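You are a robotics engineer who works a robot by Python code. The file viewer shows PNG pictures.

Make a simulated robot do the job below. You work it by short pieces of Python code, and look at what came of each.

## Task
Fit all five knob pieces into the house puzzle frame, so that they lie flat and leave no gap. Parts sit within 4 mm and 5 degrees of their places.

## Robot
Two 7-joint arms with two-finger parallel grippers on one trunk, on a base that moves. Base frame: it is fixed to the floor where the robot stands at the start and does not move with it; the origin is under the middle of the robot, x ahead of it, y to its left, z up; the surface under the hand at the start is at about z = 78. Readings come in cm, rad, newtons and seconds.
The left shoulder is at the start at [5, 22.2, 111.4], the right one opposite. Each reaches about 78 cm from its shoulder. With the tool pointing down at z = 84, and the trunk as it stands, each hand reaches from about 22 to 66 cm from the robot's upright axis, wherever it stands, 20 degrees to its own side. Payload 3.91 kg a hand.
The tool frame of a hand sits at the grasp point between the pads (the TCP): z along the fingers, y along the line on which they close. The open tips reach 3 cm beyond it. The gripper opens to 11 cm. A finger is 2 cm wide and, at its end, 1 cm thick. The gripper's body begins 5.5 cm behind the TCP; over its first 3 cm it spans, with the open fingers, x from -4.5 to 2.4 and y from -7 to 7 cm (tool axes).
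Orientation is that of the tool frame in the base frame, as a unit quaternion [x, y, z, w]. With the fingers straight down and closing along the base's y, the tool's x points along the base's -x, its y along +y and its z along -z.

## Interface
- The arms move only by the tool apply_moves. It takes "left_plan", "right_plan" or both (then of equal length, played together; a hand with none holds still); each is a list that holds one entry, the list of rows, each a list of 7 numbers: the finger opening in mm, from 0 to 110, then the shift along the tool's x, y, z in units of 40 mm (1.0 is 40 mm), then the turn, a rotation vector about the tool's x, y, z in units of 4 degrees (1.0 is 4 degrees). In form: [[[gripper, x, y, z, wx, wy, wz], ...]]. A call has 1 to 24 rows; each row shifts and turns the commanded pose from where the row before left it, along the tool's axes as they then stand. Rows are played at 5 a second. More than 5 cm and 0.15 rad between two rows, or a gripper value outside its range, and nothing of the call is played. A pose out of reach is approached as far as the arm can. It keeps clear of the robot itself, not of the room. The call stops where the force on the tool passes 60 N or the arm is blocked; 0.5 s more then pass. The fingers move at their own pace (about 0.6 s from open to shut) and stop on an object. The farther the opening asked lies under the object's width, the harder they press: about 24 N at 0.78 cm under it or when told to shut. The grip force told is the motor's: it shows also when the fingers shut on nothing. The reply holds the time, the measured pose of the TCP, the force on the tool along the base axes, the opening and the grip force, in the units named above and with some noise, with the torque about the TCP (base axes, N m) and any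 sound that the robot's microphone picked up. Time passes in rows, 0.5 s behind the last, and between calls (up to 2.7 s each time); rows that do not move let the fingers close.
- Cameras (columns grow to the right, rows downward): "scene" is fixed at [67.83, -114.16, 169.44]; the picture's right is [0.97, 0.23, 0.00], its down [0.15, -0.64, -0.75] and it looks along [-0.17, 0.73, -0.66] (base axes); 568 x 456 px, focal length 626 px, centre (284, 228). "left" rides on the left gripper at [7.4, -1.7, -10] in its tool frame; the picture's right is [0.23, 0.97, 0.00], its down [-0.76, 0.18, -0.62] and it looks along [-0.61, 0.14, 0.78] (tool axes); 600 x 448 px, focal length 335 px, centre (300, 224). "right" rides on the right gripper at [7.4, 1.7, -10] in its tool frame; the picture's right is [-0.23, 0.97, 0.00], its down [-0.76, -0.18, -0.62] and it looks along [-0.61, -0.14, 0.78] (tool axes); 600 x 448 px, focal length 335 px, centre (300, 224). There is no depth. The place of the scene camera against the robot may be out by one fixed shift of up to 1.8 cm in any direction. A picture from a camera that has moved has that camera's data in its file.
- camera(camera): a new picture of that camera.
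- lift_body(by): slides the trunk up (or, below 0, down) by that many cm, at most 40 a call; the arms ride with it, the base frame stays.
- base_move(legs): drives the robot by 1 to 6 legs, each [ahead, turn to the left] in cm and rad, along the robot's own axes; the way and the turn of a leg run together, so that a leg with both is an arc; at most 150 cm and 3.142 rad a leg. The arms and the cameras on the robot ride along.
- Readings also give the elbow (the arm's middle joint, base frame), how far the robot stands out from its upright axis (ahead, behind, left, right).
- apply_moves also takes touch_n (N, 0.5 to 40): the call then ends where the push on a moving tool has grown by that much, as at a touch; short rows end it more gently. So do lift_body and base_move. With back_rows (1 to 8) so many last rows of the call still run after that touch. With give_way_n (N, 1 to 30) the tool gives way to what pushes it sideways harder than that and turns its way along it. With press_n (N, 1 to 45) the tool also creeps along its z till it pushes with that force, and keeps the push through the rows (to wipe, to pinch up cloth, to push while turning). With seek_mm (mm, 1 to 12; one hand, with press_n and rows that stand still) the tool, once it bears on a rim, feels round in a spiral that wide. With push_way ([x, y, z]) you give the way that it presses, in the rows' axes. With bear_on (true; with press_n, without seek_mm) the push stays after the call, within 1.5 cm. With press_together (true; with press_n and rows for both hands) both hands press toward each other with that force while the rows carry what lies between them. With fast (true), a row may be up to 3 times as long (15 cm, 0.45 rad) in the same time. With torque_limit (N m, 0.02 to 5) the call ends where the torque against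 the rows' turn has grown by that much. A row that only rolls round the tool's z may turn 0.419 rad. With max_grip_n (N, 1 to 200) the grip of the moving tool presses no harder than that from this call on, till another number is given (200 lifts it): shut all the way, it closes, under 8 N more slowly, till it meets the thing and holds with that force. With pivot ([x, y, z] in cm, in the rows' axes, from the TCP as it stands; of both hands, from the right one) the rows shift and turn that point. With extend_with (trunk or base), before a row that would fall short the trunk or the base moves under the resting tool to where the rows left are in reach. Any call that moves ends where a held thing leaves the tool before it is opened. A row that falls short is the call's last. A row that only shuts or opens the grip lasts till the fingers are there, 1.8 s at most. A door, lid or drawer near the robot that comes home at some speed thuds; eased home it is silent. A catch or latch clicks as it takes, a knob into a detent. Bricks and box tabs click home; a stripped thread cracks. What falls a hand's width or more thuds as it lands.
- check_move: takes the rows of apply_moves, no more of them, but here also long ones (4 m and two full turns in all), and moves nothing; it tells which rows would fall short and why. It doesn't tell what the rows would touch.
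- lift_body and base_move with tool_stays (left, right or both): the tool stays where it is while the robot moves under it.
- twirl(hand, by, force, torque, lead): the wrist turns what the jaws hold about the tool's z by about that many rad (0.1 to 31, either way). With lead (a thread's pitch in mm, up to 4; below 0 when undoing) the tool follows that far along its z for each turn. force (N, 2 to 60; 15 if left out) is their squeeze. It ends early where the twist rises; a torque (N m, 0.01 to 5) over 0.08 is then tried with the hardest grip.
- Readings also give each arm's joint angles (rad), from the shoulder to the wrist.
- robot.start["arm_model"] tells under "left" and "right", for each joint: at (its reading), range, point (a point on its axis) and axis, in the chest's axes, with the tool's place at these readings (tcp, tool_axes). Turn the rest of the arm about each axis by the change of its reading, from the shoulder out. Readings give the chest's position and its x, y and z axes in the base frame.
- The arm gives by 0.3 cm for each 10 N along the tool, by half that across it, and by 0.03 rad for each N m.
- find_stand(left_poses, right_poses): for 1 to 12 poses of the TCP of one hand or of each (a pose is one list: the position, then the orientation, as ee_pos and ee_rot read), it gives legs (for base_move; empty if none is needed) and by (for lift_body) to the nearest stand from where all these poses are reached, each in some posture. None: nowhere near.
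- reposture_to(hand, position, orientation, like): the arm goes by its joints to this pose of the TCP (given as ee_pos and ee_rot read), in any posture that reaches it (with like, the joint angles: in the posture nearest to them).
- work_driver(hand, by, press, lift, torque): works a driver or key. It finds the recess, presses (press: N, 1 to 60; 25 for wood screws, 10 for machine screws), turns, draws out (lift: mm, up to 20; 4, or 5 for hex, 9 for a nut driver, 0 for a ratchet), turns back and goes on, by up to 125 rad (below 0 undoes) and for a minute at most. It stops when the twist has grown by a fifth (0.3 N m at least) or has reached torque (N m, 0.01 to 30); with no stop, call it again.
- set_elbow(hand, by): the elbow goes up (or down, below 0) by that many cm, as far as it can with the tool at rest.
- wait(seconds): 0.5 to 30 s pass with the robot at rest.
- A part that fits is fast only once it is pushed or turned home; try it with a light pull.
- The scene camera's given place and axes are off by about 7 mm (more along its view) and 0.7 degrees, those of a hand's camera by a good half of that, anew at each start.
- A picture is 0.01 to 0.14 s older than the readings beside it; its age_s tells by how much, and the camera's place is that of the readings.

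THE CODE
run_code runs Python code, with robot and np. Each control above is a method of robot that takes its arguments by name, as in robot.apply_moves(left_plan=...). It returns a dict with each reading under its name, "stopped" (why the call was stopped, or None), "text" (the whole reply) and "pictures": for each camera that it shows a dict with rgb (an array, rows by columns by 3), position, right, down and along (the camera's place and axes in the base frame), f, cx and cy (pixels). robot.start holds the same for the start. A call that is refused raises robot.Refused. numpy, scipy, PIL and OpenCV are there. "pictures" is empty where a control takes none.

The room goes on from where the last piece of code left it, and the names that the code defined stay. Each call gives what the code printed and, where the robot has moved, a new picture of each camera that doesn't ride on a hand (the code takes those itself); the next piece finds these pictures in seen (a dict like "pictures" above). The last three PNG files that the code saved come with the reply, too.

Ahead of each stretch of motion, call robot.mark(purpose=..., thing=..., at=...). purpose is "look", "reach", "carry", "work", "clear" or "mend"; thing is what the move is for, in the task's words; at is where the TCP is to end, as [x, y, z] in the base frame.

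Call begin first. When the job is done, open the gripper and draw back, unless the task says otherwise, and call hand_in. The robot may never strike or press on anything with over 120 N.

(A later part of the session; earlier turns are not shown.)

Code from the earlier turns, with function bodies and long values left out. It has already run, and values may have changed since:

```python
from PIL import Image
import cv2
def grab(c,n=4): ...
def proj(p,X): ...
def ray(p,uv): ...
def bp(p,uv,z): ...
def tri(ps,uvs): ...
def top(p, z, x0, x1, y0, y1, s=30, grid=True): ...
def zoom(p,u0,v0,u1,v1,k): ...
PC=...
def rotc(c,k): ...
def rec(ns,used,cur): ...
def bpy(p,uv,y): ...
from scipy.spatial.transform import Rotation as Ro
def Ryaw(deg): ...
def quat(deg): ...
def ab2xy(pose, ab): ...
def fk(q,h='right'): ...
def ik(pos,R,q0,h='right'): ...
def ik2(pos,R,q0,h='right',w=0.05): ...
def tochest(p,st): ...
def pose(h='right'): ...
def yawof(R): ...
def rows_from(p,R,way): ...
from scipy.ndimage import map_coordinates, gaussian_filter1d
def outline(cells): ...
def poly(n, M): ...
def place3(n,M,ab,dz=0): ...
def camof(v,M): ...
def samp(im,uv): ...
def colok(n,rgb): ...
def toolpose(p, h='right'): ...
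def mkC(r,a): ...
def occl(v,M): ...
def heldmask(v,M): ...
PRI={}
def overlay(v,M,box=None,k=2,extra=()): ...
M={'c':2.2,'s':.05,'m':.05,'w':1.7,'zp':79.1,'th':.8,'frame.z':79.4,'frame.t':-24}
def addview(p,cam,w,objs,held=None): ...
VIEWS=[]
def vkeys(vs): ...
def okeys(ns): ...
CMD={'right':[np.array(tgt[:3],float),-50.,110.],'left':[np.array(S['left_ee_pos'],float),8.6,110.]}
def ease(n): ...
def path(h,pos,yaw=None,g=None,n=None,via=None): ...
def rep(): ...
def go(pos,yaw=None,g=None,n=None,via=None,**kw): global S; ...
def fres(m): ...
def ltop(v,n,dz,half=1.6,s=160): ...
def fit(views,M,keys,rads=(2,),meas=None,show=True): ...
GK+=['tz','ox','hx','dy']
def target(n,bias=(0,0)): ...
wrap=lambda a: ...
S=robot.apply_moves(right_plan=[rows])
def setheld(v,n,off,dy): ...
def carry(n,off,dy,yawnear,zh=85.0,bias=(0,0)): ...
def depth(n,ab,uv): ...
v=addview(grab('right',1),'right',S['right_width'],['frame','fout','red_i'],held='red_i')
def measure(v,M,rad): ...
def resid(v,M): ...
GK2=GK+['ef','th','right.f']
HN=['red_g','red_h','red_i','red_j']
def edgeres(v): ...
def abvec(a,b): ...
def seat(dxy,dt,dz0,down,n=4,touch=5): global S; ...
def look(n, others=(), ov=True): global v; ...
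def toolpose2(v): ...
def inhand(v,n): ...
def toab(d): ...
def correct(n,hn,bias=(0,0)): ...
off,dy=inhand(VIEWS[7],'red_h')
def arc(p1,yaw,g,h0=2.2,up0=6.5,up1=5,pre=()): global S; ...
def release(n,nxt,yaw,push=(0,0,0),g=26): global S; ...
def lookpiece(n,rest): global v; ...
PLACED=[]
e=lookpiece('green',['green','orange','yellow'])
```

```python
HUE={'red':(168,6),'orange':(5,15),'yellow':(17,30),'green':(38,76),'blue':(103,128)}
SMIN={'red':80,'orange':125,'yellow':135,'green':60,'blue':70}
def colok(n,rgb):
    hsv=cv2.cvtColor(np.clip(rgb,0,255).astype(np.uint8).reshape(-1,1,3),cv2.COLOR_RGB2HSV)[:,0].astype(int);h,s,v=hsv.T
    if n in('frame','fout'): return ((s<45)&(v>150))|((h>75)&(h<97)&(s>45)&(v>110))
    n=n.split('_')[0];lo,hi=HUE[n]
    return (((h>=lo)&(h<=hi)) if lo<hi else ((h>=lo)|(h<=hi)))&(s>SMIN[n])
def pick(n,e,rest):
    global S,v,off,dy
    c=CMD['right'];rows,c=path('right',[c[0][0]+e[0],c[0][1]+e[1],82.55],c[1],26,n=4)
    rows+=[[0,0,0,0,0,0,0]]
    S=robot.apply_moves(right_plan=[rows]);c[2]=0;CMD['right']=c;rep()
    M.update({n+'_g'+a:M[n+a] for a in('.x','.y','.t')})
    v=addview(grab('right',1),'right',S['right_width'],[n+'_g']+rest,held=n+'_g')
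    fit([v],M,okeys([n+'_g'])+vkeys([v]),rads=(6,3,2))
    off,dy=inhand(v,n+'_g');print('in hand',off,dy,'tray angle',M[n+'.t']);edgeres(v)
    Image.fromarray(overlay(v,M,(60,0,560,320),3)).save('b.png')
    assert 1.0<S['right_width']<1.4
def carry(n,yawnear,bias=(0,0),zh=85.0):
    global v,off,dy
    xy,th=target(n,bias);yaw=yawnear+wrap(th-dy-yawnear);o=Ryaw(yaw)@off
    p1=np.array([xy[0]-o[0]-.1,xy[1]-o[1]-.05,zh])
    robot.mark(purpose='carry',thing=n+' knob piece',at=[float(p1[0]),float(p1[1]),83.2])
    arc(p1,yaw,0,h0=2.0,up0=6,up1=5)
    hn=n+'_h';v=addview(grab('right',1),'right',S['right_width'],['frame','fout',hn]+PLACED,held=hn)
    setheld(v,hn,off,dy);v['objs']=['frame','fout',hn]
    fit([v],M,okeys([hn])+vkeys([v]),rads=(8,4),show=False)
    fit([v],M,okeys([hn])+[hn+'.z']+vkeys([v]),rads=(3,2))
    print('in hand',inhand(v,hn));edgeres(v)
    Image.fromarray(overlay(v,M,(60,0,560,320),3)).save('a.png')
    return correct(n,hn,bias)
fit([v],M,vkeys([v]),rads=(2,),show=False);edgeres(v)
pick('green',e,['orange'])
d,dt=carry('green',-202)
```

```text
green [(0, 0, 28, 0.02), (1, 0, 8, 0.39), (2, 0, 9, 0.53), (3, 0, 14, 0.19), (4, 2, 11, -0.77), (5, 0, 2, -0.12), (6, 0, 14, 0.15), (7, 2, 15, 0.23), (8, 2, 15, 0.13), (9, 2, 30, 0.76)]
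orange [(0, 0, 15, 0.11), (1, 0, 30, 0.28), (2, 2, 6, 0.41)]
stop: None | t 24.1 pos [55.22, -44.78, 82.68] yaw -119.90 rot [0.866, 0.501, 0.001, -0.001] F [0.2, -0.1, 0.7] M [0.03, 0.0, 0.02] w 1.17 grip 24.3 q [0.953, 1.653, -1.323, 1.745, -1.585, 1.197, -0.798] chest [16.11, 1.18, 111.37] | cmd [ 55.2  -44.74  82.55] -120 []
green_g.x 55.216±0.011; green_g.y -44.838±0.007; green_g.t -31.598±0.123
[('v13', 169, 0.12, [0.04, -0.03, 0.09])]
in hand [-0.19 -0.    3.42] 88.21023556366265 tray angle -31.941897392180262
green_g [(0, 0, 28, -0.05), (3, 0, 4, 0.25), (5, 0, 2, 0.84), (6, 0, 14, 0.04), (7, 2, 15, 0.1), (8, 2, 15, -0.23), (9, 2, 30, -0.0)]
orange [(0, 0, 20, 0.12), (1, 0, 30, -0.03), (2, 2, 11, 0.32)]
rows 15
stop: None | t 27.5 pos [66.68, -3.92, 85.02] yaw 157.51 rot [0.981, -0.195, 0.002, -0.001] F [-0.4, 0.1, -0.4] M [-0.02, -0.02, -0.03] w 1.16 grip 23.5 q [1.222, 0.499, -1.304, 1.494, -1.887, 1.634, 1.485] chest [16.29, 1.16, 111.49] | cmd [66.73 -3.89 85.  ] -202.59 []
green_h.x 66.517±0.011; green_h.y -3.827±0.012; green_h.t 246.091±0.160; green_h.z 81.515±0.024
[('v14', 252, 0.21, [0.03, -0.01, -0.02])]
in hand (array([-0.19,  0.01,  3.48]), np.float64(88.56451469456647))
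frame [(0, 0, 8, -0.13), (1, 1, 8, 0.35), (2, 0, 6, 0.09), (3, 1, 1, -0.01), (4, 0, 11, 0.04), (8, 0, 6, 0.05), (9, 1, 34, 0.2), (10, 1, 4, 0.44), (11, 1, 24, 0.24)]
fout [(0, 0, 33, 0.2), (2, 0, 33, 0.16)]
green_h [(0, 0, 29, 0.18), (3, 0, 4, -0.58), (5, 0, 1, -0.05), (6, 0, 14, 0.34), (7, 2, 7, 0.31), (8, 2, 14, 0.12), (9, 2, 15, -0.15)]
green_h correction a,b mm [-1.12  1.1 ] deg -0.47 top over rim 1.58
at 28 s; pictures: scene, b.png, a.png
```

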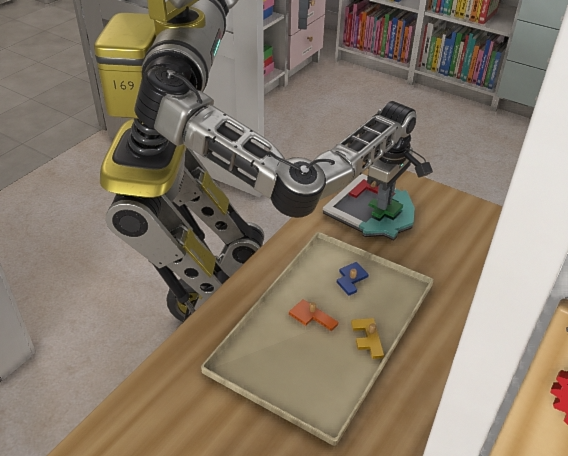

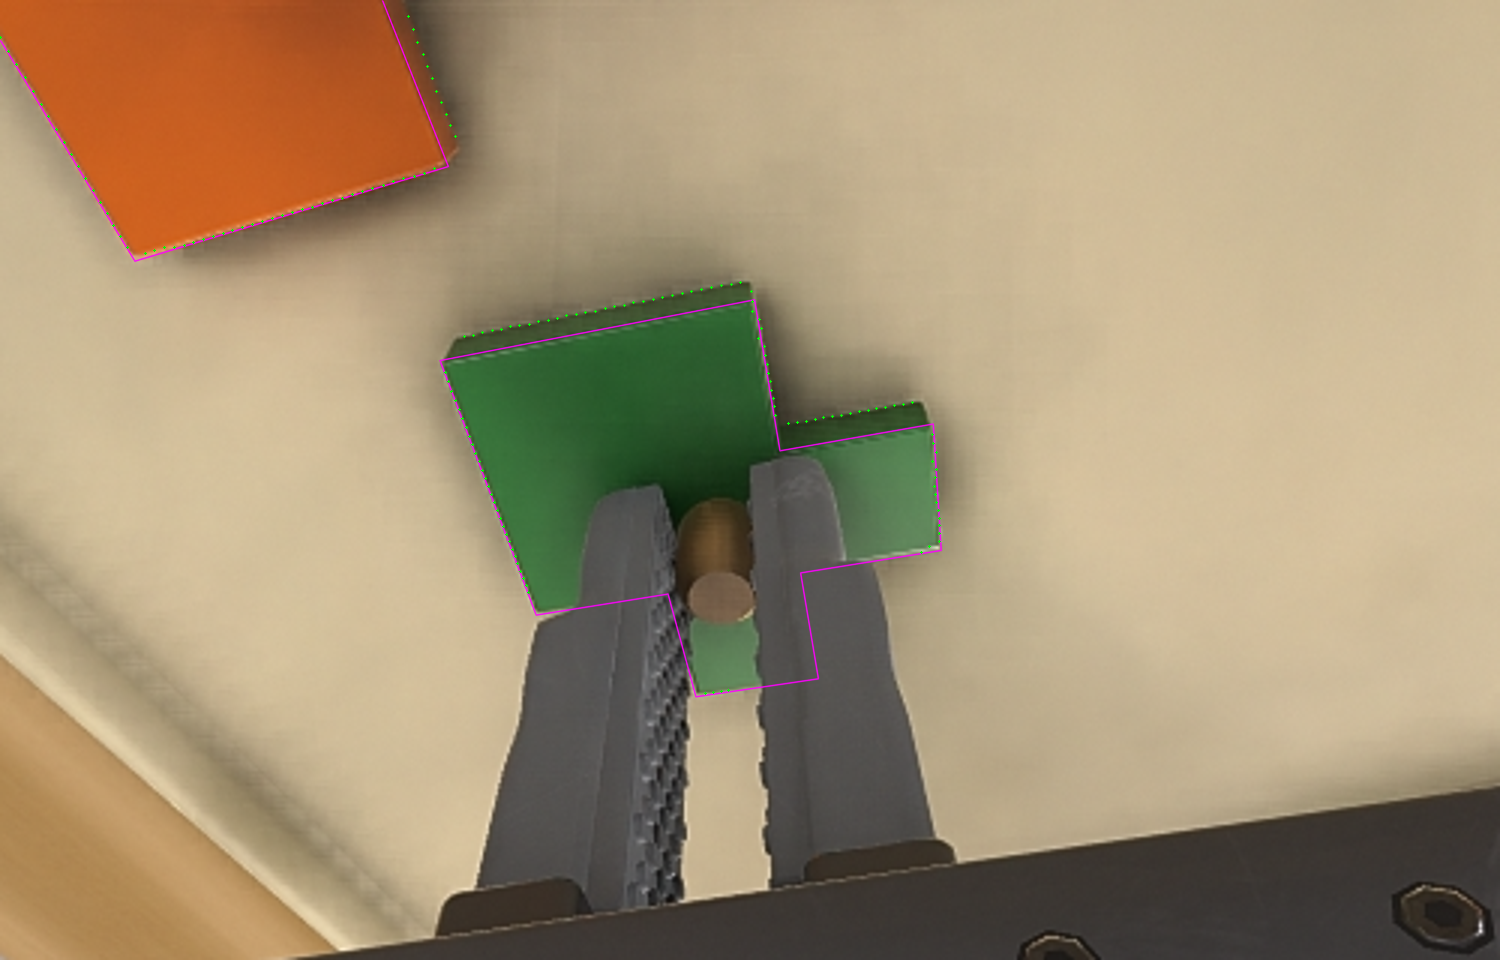

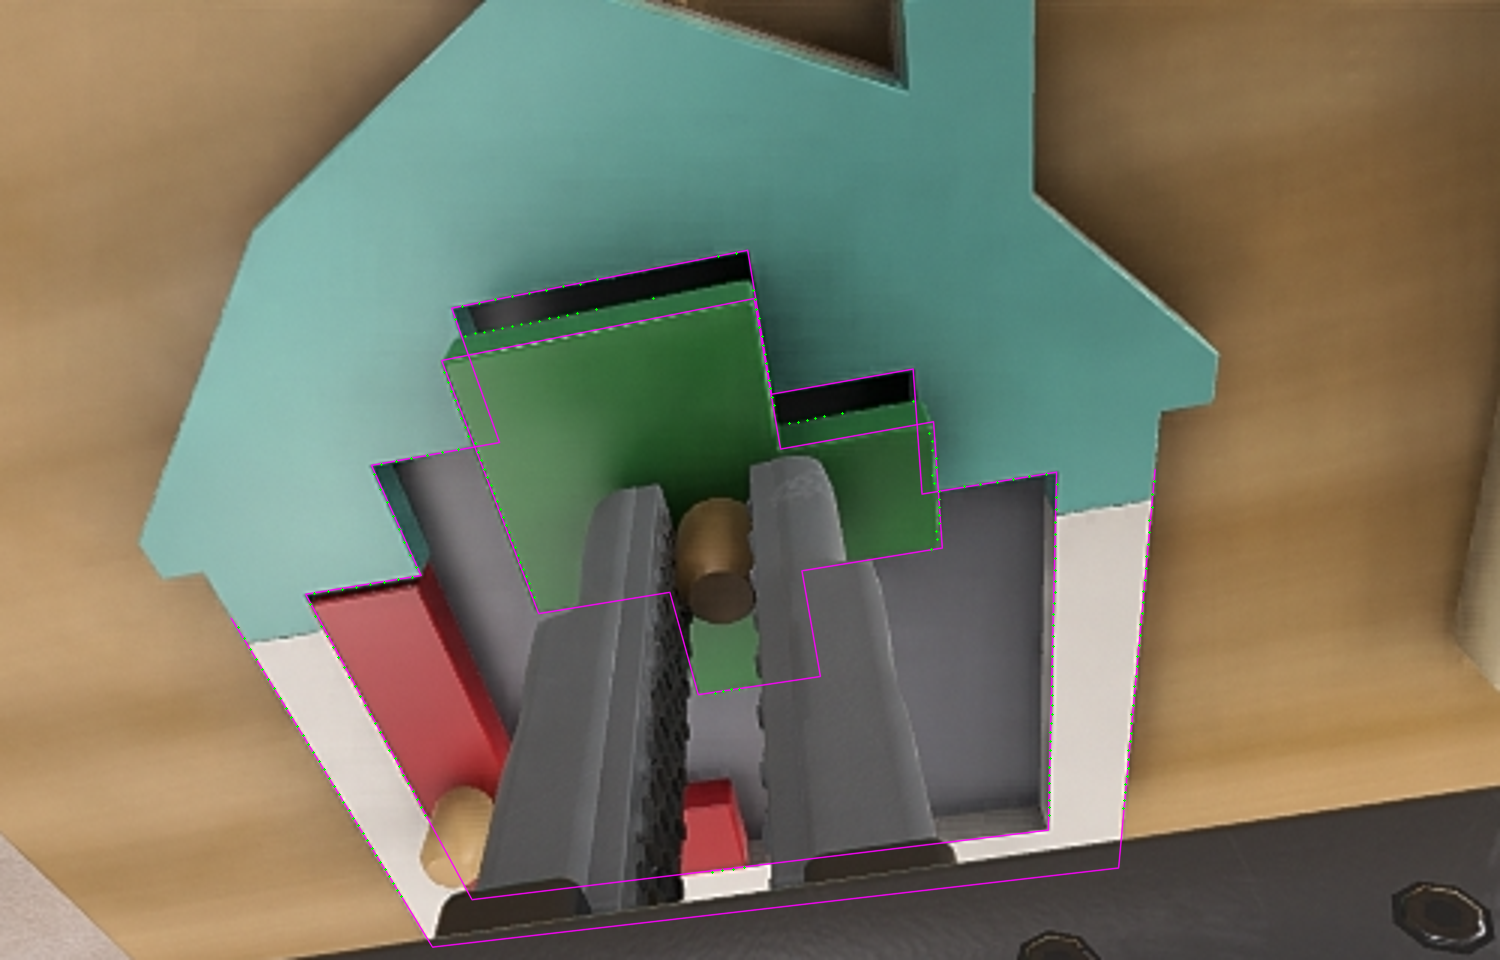

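```python
for i in(8,9): VIEWS[i]['objs']=['frame','fout']
VIEWS[11]['objs']=['frame','fout','red_p']
def colok(n,rgb):
    hsv=cv2.cvtColor(np.clip(rgb,0,255).astype(np.uint8).reshape(-1,1,3),cv2.COLOR_RGB2HSV)[:,0].astype(int);h,s,v=hsv.T
    if n in('frame','fout'): return ((s<45)&(v>140))|((h>76)&(h<97)&(s>45)&(v>75))
    n=n.split('_')[0];lo,hi=HUE[n]
    return (((h>=lo)&(h<=hi)) if lo<hi else ((h>=lo)|(h<=hi)))&(s>SMIN[n])&(v>32)
def gfit(meas=None,rads=(2,)):
    ns=sorted({o for v in VIEWS for o in v['objs']}-{'fout'})
    fit(VIEWS,M,GK2+['ep']+okeys(ns)+[n+'.z' for n in ns if n[-2:] in('_h','_p')]+vkeys(VIEWS),rads=rads,meas=meas,show=False)
    print({k:round(M[k],3) for k in GK2+['ep','frame.x','frame.y','frame.t'] if k[:4]!='left'})
    for o in PLACED: correct(o[:-2],o)
gfit()
print(M['green.t'],M['green_g.t'],inhand(VIEWS[13],'green_g'),inhand(VIEWS[14],'green_h'));edgeres(VIEWS[14])
def settle(n):
    global off,dy
    a,b=inhand(VIEWS[-2],n+'_g'),inhand(VIEWS[-1],n+'_h');off=(a[0]+b[0])/2;dy=a[1]+wrap(b[1]-a[1])/2
    t,R=toolpose2(VIEWS[-1]);X=t+R@off;hn=n+'_m';M.update({hn+'.x':X[0],hn+'.y':X[1],hn+'.z':X[2],hn+'.t':yawof(R)+dy});return hn
def torim(n,bias=(0,0),over=1.1):
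    hn=settle(n);d,dt=correct(n,hn,bias);c=CMD['right']
    go(c[0]+[d[0],d[1],M['frame.z']+over-M[hn+'.z']],c[1]+dt,n=2)
    look(n,PLACED);return correct(n,v['held'],bias)
d,dt=torim('green',(0,-.05))
```

```text
{'c': 2.199, 's': 0.046, 'm': 0.017, 'w': 1.6, 'zp': 79.218, 'frame.z': 79.926, 'bias': -0.207, 'biasf': 0.122, 'right.t0': -0.06, 'right.t1': -0.284, 'right.t2': 0.028, 'right.r0': -0.629, 'right.r1': 0.374, 'right.r2': -0.368, 'tz': 2.954, 'ox': -0.012, 'hx': 0.967, 'dy': 0.07, 'ef': 0.015, 'th': 0.827, 'right.f': -0.0, 'ep': 0.005, 'frame.x': 64.086, 'frame.y': -1.41, 'frame.t': -24.358}
red_p correction a,b mm [0.19 0.36] deg -0.22 top over rim 0.1
-31.621134618655283 -31.546014686053976 (array([-0.15,  0.01,  3.37]), np.float64(88.29493399431153)) (array([-0.15,  0.03,  3.42]), np.float64(88.55645130599353))
frame [(0, 0, 8, -0.08), (1, 1, 8, 0.33), (2, 0, 6, 0.13), (3, 1, 1, 0.01), (4, 0, 17, 0.01), (5, 0, 1, 0.31), (6, 0, 6, -0.03), (8, 0, 6, 0.13), (9, 1, 34, 0.12), (10, 1, 4, 0.34), (11, 1, 24, 0.19)]
fout [(0, 0, 33, 0.15), (2, 0, 33, 0.09)]
green_h [(0, 0, 29, 0.11), (3, 0, 4, -0.56), (5, 0, 1, -0.21), (6, 0, 14, 0.48), (7, 2, 15, 0.09), (8, 2, 15, 0.08), (9, 2, 30, -0.06)]
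green_m correction a,b mm [-1.1   0.27] deg -0.33 top over rim 1.66
stop: None | t 28.2 pos [66.79, -3.79, 84.4] yaw 156.93 rot [0.98, -0.2, 0.001, -0.001] F [0.4, -0.1, 0.3] M [0.02, 0.01, 0.0] w 1.16 grip 24.0 q [1.215, 0.49, -1.307, 1.477, -1.892, 1.623, 1.485] chest [16.29, 1.17, 111.49] | cmd [66.8  -3.8  84.44] -202.92 []
tcp [66.83 -3.75 84.42] cmd [66.8  -3.8  84.44] n 190 res 0.13
green_15 correction a,b mm [ 0.94 -0.2 ] deg 0.17 top over rim 1.1
green_15 correction a,b mm [ 0.94 -0.7 ] deg 0.17 top over rim 1.1
at 28 s; pictures: scene, a.png
```

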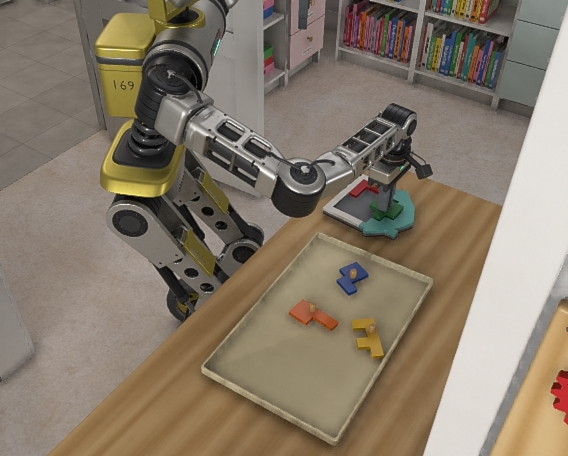

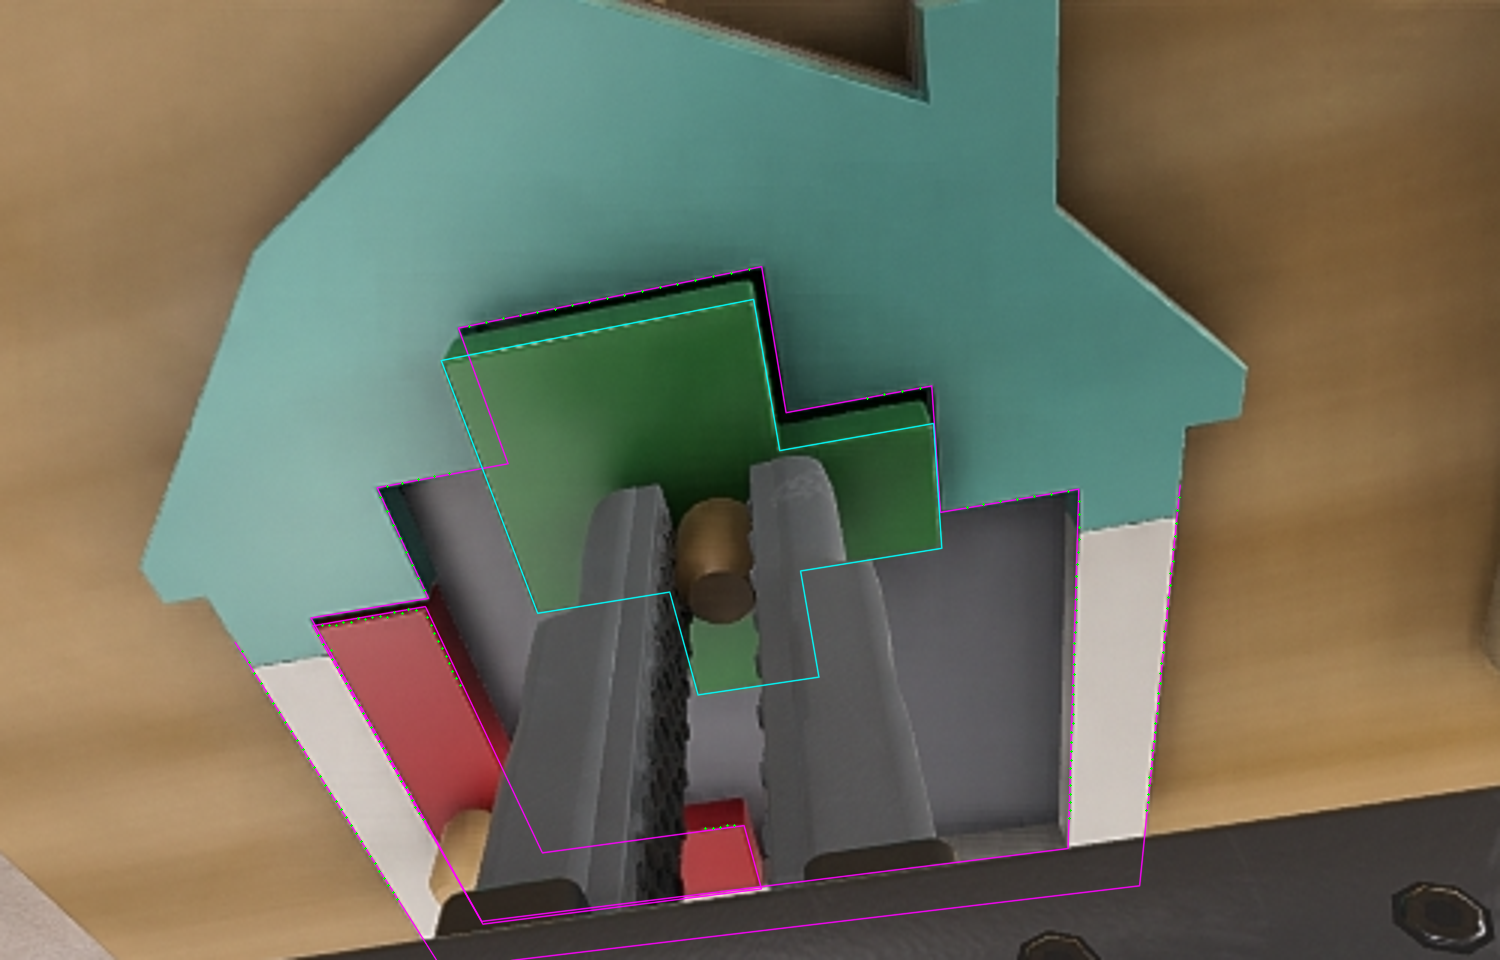

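```python
print(v['p']['age_s'],v['p']['position'])
look('green',PLACED,ov=False);print(v['p']['age_s'],v['p']['position'],np.abs(VIEWS[-1]['p']['rgb'].astype(int)-VIEWS[-2]['p']['rgb']).mean())
for i in range(7,12): t,R=toolpose2(VIEWS[i]);print(i,t,round(yawof(R),2),R[:,2]*100)
for i in range(14,17): t,R=toolpose2(VIEWS[i]);print(i,t,round(yawof(R),2),R[:,2]*100)
```

```text
0.023 [72.88 -8.16 94.51]
tcp [66.83 -3.75 84.42] cmd [66.8  -3.8  84.44] n 192 res 0.12
green_16 correction a,b mm [ 0.94 -0.2 ] deg 0.17 top over rim 1.1
0.023 [72.88 -8.16 94.51] 8.308266369047619
7 [63.3   4.97 85.04] -136.53 [   0.33    0.25 -100.  ]
8 [63.45  5.1  84.36] -137.03 [   0.28    0.32 -100.  ]
9 [63.46  5.09 84.11] -137.04 [   0.13    0.37 -100.  ]
10 [63.38  5.07 83.36] -136.48 [   0.25    0.21 -100.  ]
11 [63.38  5.08 83.27] -136.47 [   0.33    0.36 -100.  ]
14 [66.65 -3.89 84.98] 157.54 [   0.48    0.27 -100.  ]
15 [66.83 -3.75 84.42] 157.05 [   0.23    0.3  -100.  ]
16 [66.83 -3.75 84.42] 157.05 [   0.23    0.3  -100.  ]
at 28 s; pictures: none, as the robot has not moved
```

```python
VIEWS.pop()
for k in [k for k in M if k.startswith('v16.')]: del M[k]
seat(d*.9,dt,-.05,1.0)
d,dt=look('green',PLACED)
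```

```text
stop: None | t 29.6 pos [66.64, -3.92, 83.44] yaw 157.04 rot [0.98, -0.199, 0.001, -0.001] F [0.0, 0.4, -0.1] M [-0.04, 0.03, -0.01] w 1.16 grip 23.9 q [1.197, 0.494, -1.316, 1.473, -1.906, 1.602, 1.482] chest [16.29, 1.17, 111.49] | cmd [66.71 -3.86 83.39] -202.75 []
tcp [66.76 -3.88 83.42] cmd [66.71 -3.86 83.39] n 163 res 0.17
green_16 correction a,b mm [-0.54 -0.17] deg 0.16 top over rim 0.1
at 30 s; pictures: scene, a.png
```

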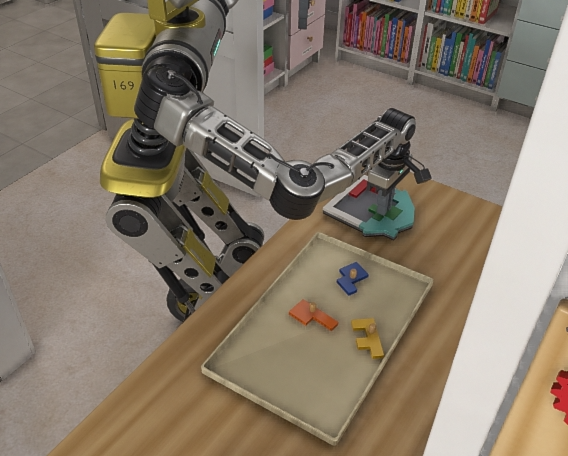

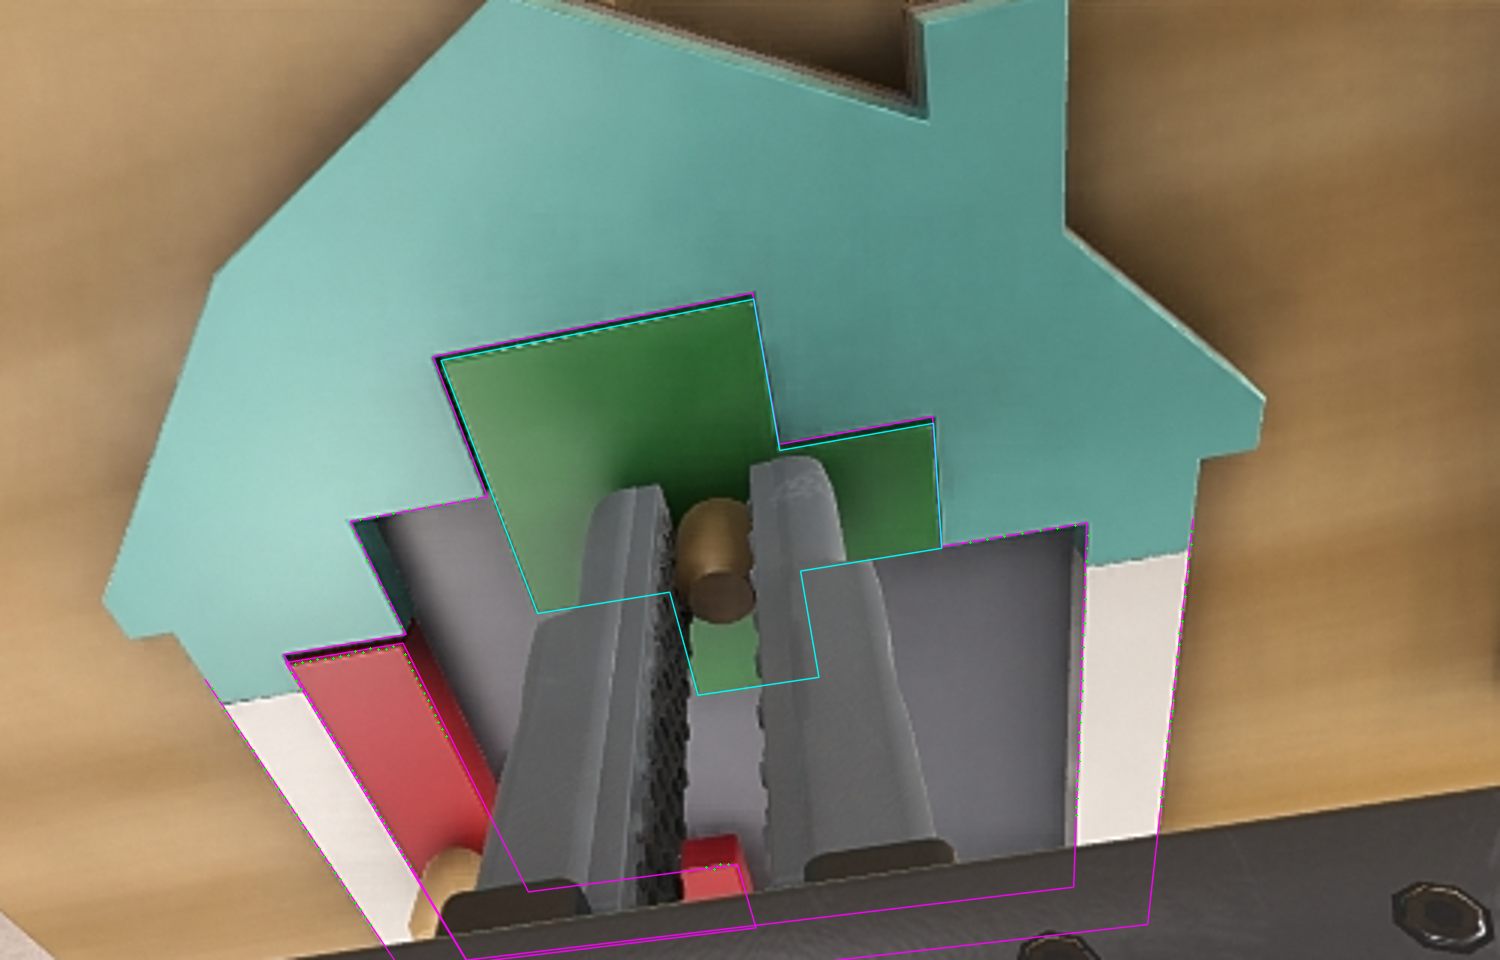

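```python
def arc(p1,yaw,g,h0=2.2,up0=6.5,up1=5):
    global S
    p0,y0,g0=CMD['right'];p1=np.array(p1,float);a=p0+[0,0,h0]
    t=np.linspace(0,1,300)[:,None];bz=(1-t)**3*a+3*t*(1-t)**2*(a+[0,0,up0])+3*t*t*(1-t)*(p1+[0,0,up1])+t**3*p1
    curve=np.r_[[p0],bz];L=np.r_[0,np.cumsum(np.linalg.norm(np.diff(curve,axis=0),axis=1))]
    n=max(8,int(L[-1]/3.6))
    while True:
        i=np.arange(n);w=np.minimum(1,np.minimum((i+1)/3.5,(n-i)/5));ss=np.cumsum(w)/w.sum()*L[-1];way=[]
        wy=np.minimum(1,np.minimum(i/2,(n-i)/2.4));fs=np.cumsum(wy)/wy.sum()
        for s,f in zip(ss,fs):
            way.append((np.array([np.interp(s,L,curve[:,k]) for k in range(3)]),Ryaw(y0+(yaw-y0)*f),g if s>8 else g0))
        rows=rows_from(p0,Ryaw(y0),way);A=np.array(rows)
        if np.linalg.norm(A[:,1:4],axis=1).max()*4<4.2 and np.abs(A[:,6]).max()*4<8.55: break
        n+=1
    print('rows',len(rows));assert len(rows)<=24
    ck=robot.check_move(right_plan=[rows])['text'];assert 'every row' in ck,ck
    S=robot.apply_moves(right_plan=[rows])
    CMD['right']=[p1,yaw,g];rep();assert not S['stopped']
release('green','orange',-203,push=(*abvec(-.035,.02),-.1))
e=lookpiece('orange',['orange','yellow','blue'])
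```

```text
stop: None | t 30.3 pos [66.73, -3.78, 83.33] yaw 157.63 rot [0.981, -0.194, 0.002, -0.001] F [0.1, 0.9, 0.2] M [0.03, -0.01, 0.0] w 2.56 grip 0.1 q [1.197, 0.489, -1.318, 1.466, -1.908, 1.6, 1.471] chest [16.29, 1.17, 111.49] | cmd [66.74 -3.83 83.29] -202.75 []
rows 13
stop: None | t 33.3 pos [56.72, -35.77, 85.95] yaw 157.04 rot [0.98, -0.199, 0.0, -0.001] F [-0.6, -0.5, -0.4] M [-0.03, -0.04, 0.02] w 3.17 grip 0.0 q [0.984, 1.536, -1.19, 1.939, -1.662, 1.384, 0.958] chest [16.29, 1.17, 111.49] | cmd [ 56.65 -35.62  86.  ] -203 []
tcp [ 56.75 -35.61  86.05] knob minus tcp mm [-0.15  0.89] res 0.22
at 33 s; pictures: scene, b.png, a.png
```

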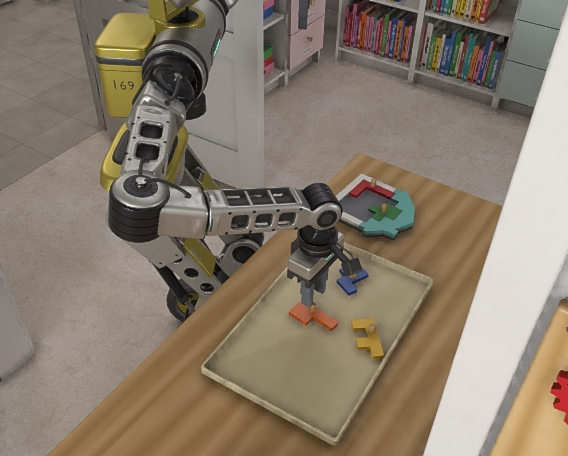

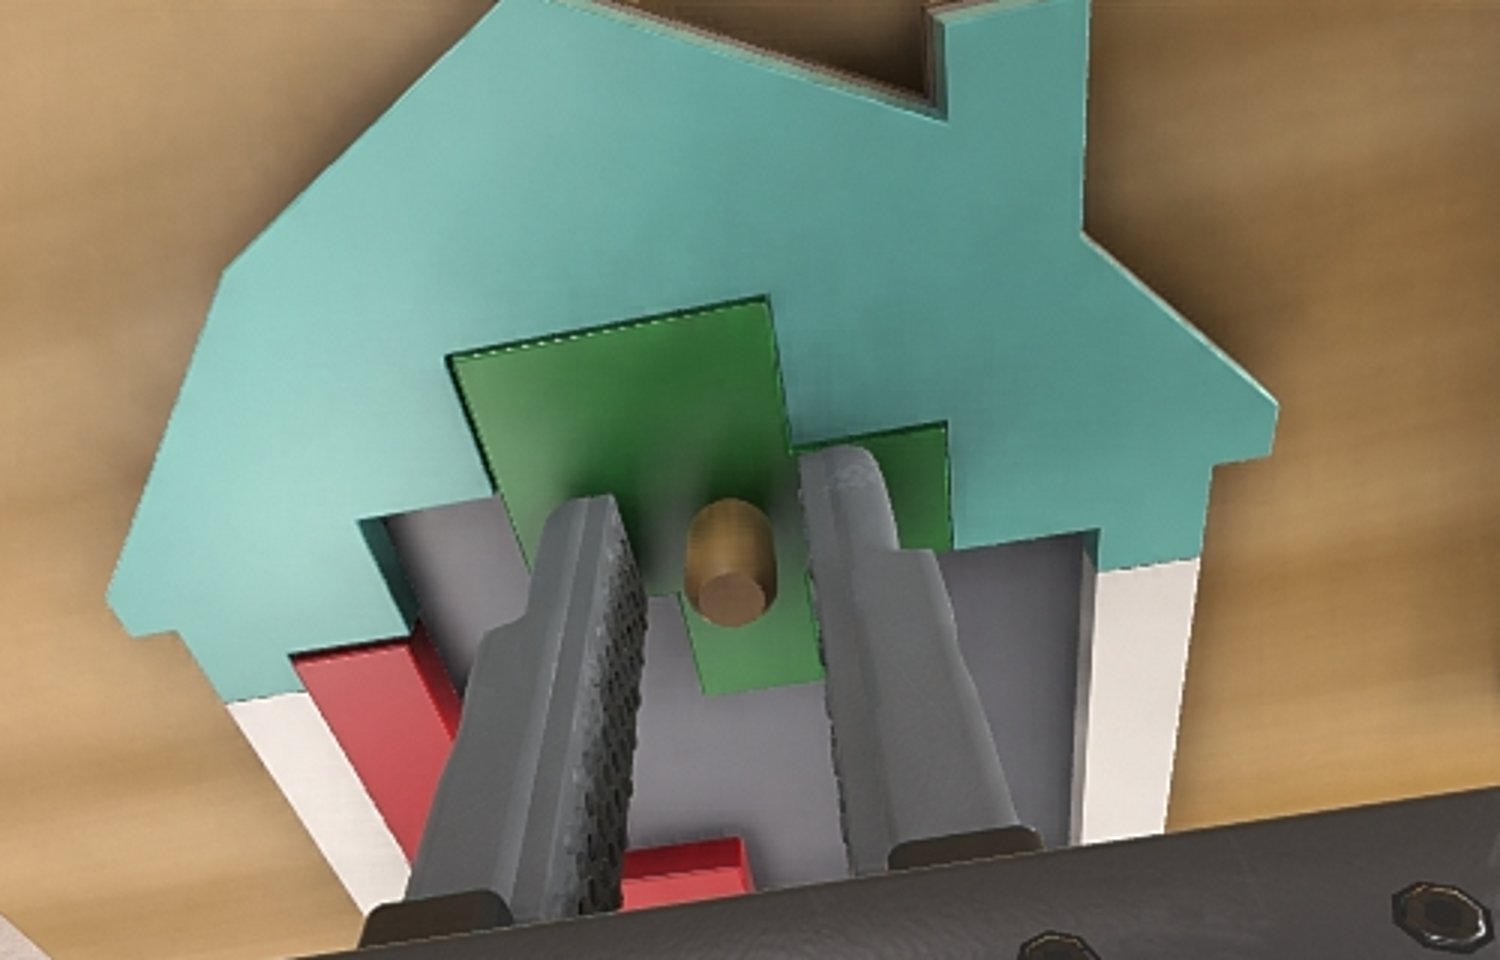

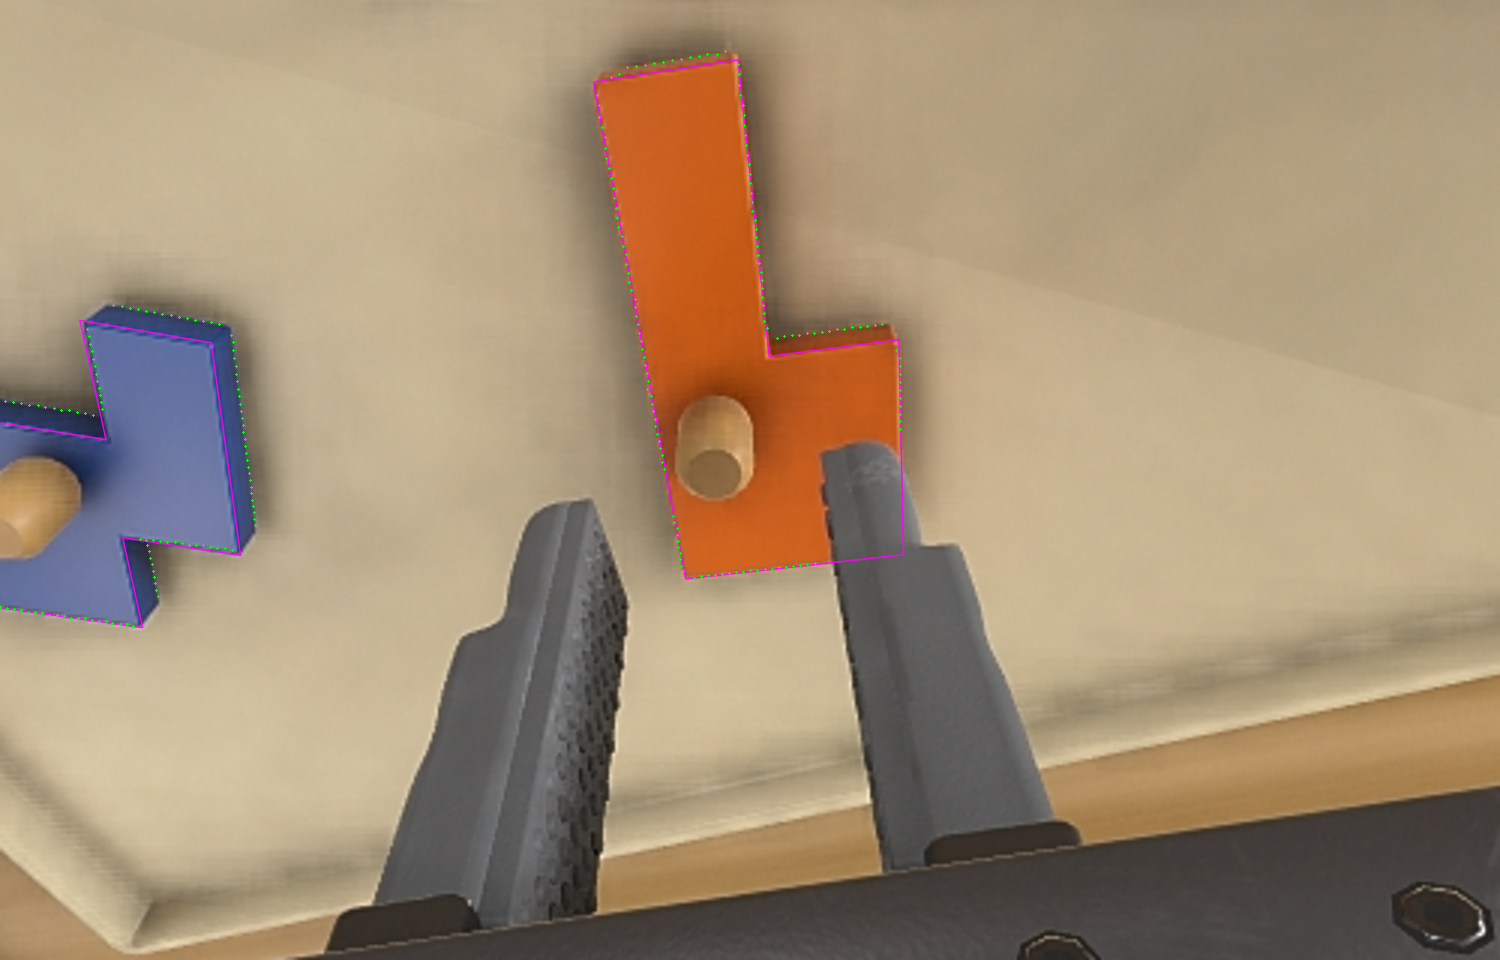

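```python
pick('orange',e,['blue'])
d,dt=carry('orange',-20)
fit([VIEWS[17]],M,vkeys([VIEWS[17]])+okeys(['green_p']),rads=(6,3),show=False)
gfit(meas=VIEWS[15:])
print(M['orange.t'],M['orange_g.t'],inhand(VIEWS[-2],'orange_g'),inhand(VIEWS[-1],'orange_h'))
correct('orange',settle('orange'))
```

```text
stop: None | t 35.3 pos [56.75, -35.57, 82.61] yaw 157.04 rot [0.98, -0.199, -0.001, -0.001] F [-0.9, -0.3, -0.3] M [0.02, 0.0, -0.02] w 1.16 grip 23.6 q [0.925, 1.503, -1.232, 1.908, -1.712, 1.295, 0.965] chest [16.29, 1.17, 111.49] | cmd [ 56.64 -35.53  82.55] -203 []
orange_g.x 56.769±0.012; orange_g.y -35.494±0.015; orange_g.t -27.782±0.104
[('v19', 234, 0.2, [0.06, -0.08, -0.11])]
in hand [-0.01  0.02  3.35] -184.92924315900618 tray angle -27.98450459948837
orange_g [(0, 0, 4, 0.26), (1, 0, 24, -0.25), (2, 2, 15, 0.13), (3, 2, 30, -0.09), (4, 2, 14, -0.05), (5, 0, 32, -0.32)]
blue [(0, 0, 22, 0.05), (1, 2, 9, 0.45), (2, 0, 12, 0.72), (3, 2, 30, 0.02), (4, 2, 14, 0.11), (5, 0, 11, 1.26), (6, 2, 17, 0.12)]
rows 24
stop: None | t 40.5 pos [60.73, -6.06, 85.07] yaw -19.11 rot [0.166, 0.986, 0.001, -0.002] F [1.0, 0.3, -0.1] M [0.0, 0.03, -0.01] w 1.16 grip 23.8 q [1.239, 0.654, -1.395, 1.796, -1.831, 1.599, -1.545] chest [16.29, 1.17, 111.46] | cmd [60.7  -6.04 85.  ] -19.43 []
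orange_h.x 60.617±0.010; orange_h.y -5.857±0.008; orange_h.t -204.522±0.099; orange_h.z 81.883±0.022
[('v20', 241, 0.18, [-0.05, -0.01, -0.02])]
in hand (array([0.13, 0.01, 3.13]), np.float64(-185.4134704069796))
frame [(0, 1, 8, 0.25), (1, 1, 8, -0.11), (2, 1, 8, -0.07), (3, 1, 8, 0.28), (4, 1, 12, -0.34), (10, 0, 23, -0.06), (11, 1, 24, 0.19)]
fout [(0, 0, 13, 0.34), (2, 0, 32, -0.02)]
orange_h [(0, 0, 4, 1.42), (1, 0, 19, 0.07), (2, 2, 15, 0.22), (3, 0, 28, -0.09), (4, 2, 8, -0.16), (5, 0, 31, 0.01)]
orange_h correction a,b mm [0.16 2.27] deg 0.16 top over rim 1.96
{'c': 2.2, 's': 0.042, 'm': 0.022, 'w': 1.604, 'zp': 79.296, 'frame.z': 79.966, 'bias': -0.197, 'biasf': 0.13, 'right.t0': -0.065, 'right.t1': -0.307, 'right.t2': -0.024, 'right.r0': -0.706, 'right.r1': 0.375, 'right.r2': -0.352, 'tz': 2.955, 'ox': -0.003, 'hx': 0.971, 'dy': 0.083, 'ef': 0.019, 'th': 0.795, 'right.f': -0.0, 'ep': 0.026, 'frame.x': 64.101, 'frame.y': -1.4, 'frame.t': -24.359}
red_p correction a,b mm [0.13 0.42] deg -0.51 top over rim 0.1
green_p correction a,b mm [-0.72 -0.67] deg -0.11 top over rim 0.15
-28.036899219923985 -27.77419636533345 (array([0.02, 0.03, 3.32]), np.float64(-184.9147145032628)) (array([0.15, 0.01, 3.13]), np.float64(-185.3983504742949))
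orange_m correction a,b mm [0.29 1.68] deg -0.1 top over rim 1.84
at 41 s; pictures: scene, b.png, a.png
```

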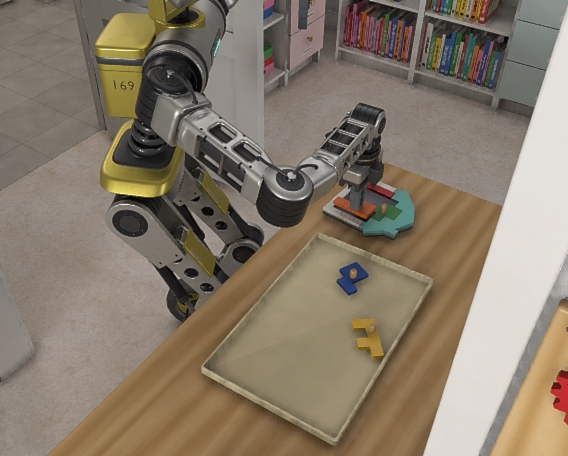

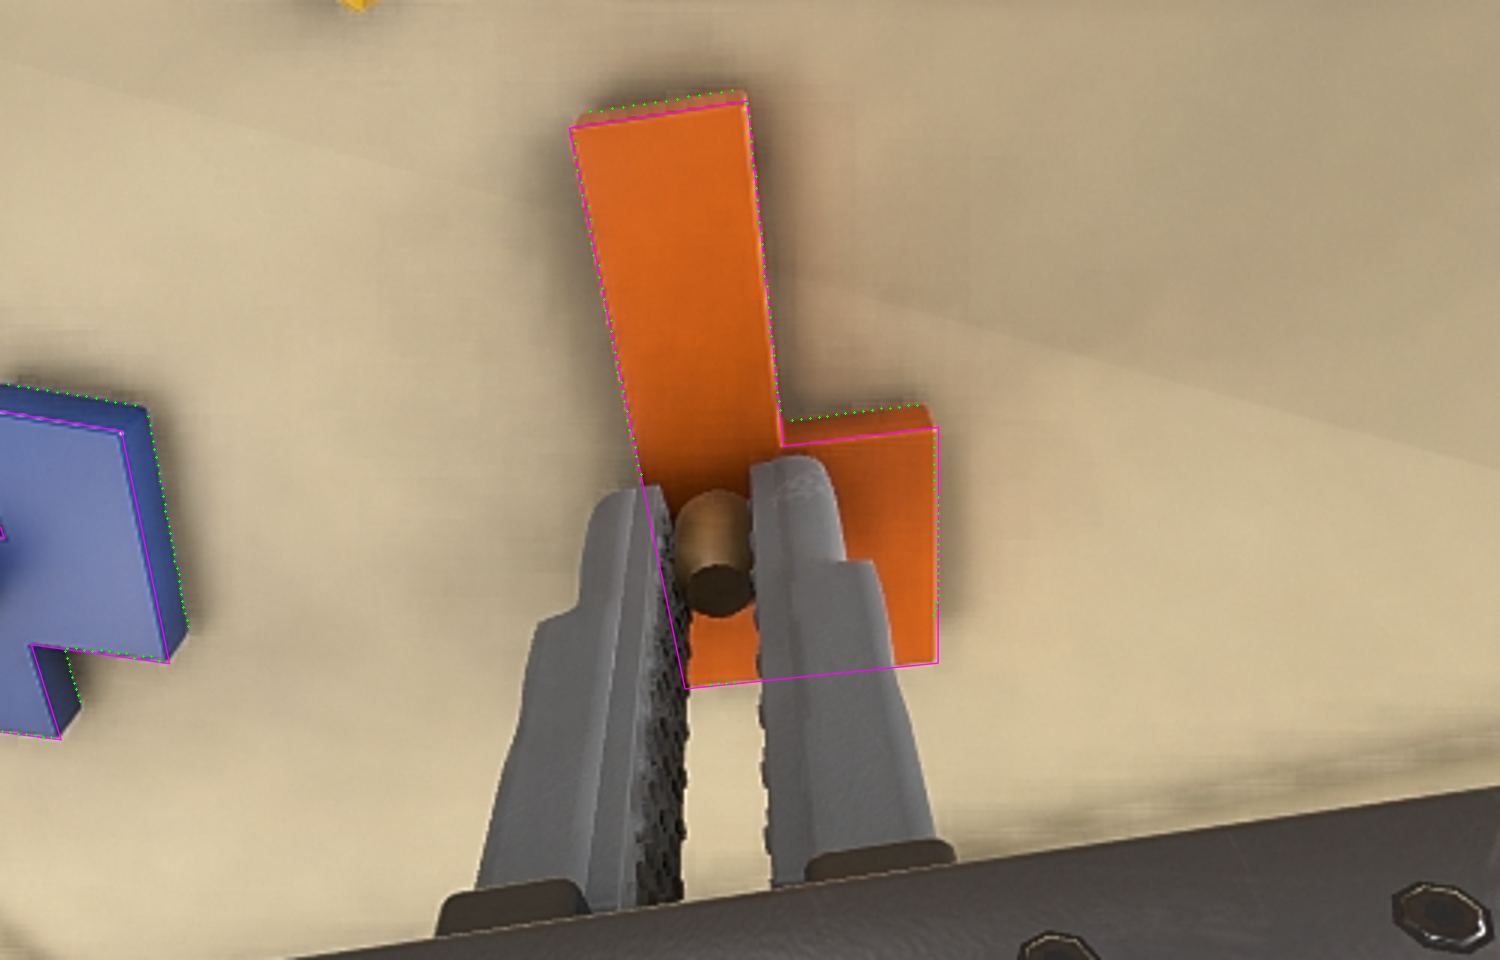

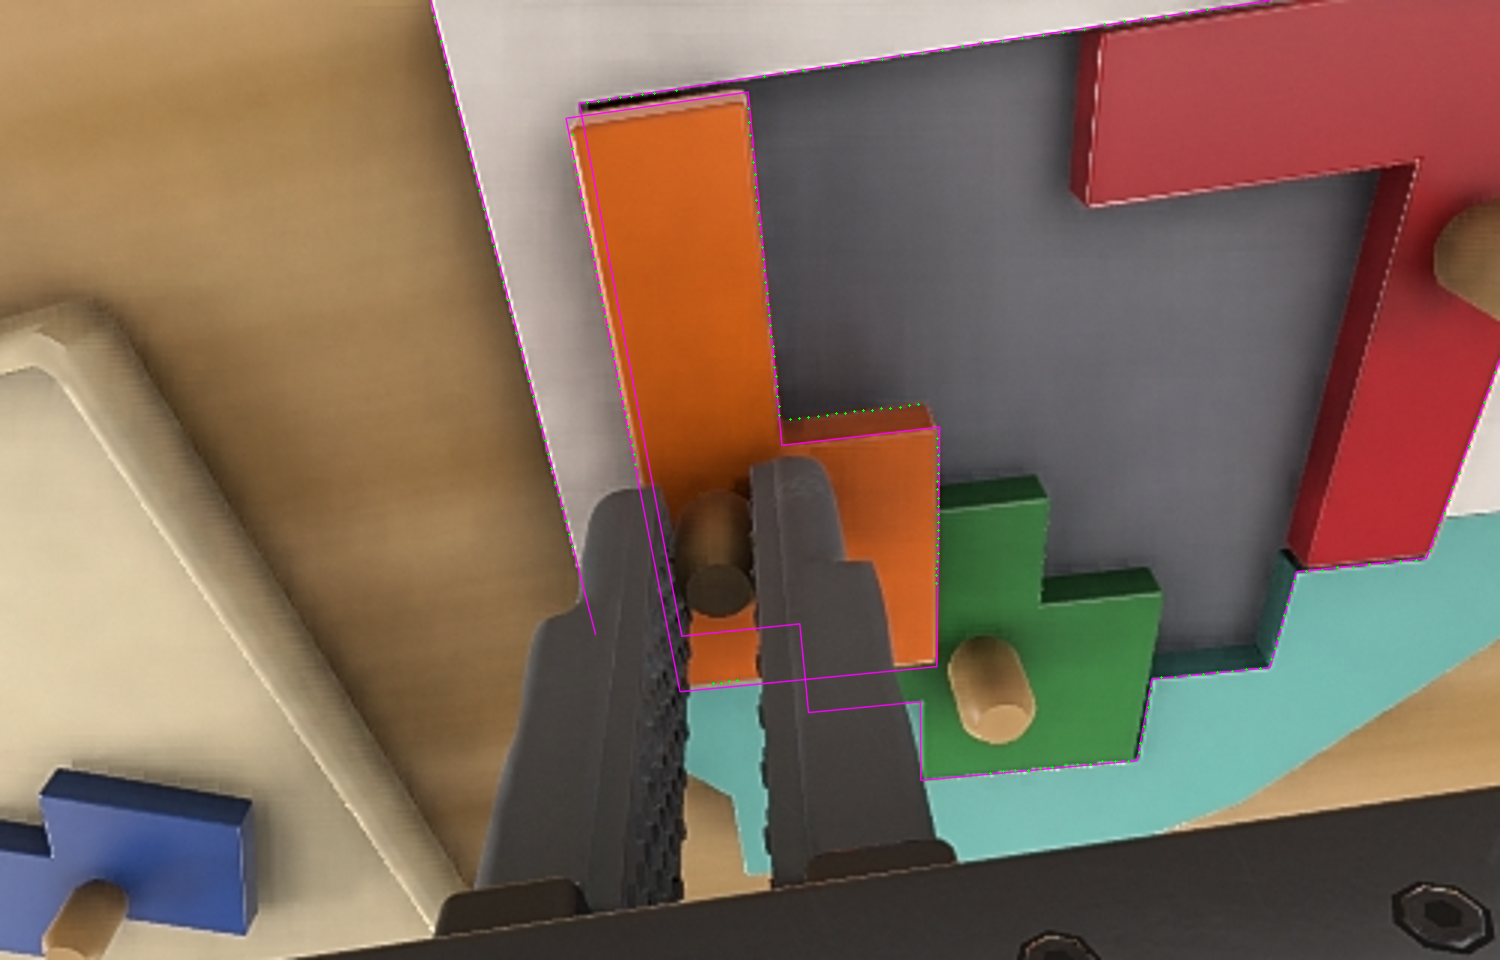

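```python
v=VIEWS[20];off,dy=inhand(VIEWS[19],'orange_g');v['objs']=['frame','fout']+PLACED
def putheld(v,hn):
    t,R=toolpose2(v);X=t+R@off;M.update({hn+'.x':X[0],hn+'.y':X[1],hn+'.z':X[2],hn+'.t':yawof(R)+dy})
putheld(v,'orange_h')
gfit(meas=[v],rads=(3,2));edgeres(v)
off,dy=inhand(VIEWS[19],'orange_g');putheld(v,'orange_h');print(off,dy);correct('orange','orange_h')
Image.fromarray(np.hstack([overlay(VIEWS[19],M,(230,20,390,240),5),overlay(v,M,(230,20,390,240),5,['orange_h'])])).save('b.png')
Image.fromarray(overlay(v,M,(330,0,600,280),5)).save('a.png')
```

```text
{'c': 2.2, 's': 0.039, 'm': 0.024, 'w': 1.603, 'zp': 79.289, 'frame.z': 79.979, 'bias': -0.207, 'biasf': 0.113, 'right.t0': -0.07, 'right.t1': -0.312, 'right.t2': -0.024, 'right.r0': -0.723, 'right.r1': 0.389, 'right.r2': -0.333, 'tz': 2.955, 'ox': -0.003, 'hx': 0.971, 'dy': 0.083, 'ef': 0.012, 'th': 0.79, 'right.f': -0.001, 'ep': 0.018, 'frame.x': 64.105, 'frame.y': -1.4, 'frame.t': -24.362}
red_p correction a,b mm [0.19 0.46] deg -0.32 top over rim 0.09
green_p correction a,b mm [-0.32 -0.22] deg 0.12 top over rim 0.07
frame [(1, 1, 8, 0.12), (2, 1, 8, 0.08), (10, 0, 17, -0.09)]
fout [(0, 0, 14, -0.09), (2, 0, 31, -0.07)]
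red_p [(0, 0, 38, 0.04), (1, 1, 12, 0.04), (2, 1, 14, 0.15), (3, 0, 27, 0.03), (4, 1, 46, -0.29), (5, 0, 14, 0.03)]
green_p [(0, 0, 23, -0.19), (1, 1, 15, 0.0), (2, 0, 11, -0.35), (3, 1, 11, 1.69), (9, 0, 18, 0.24)]
[0.02 0.03 3.32] -184.91998545095308
orange_h correction a,b mm [0.42 1.09] deg -0.34 top over rim 1.74
at 41 s; pictures: b.png, a.png
```

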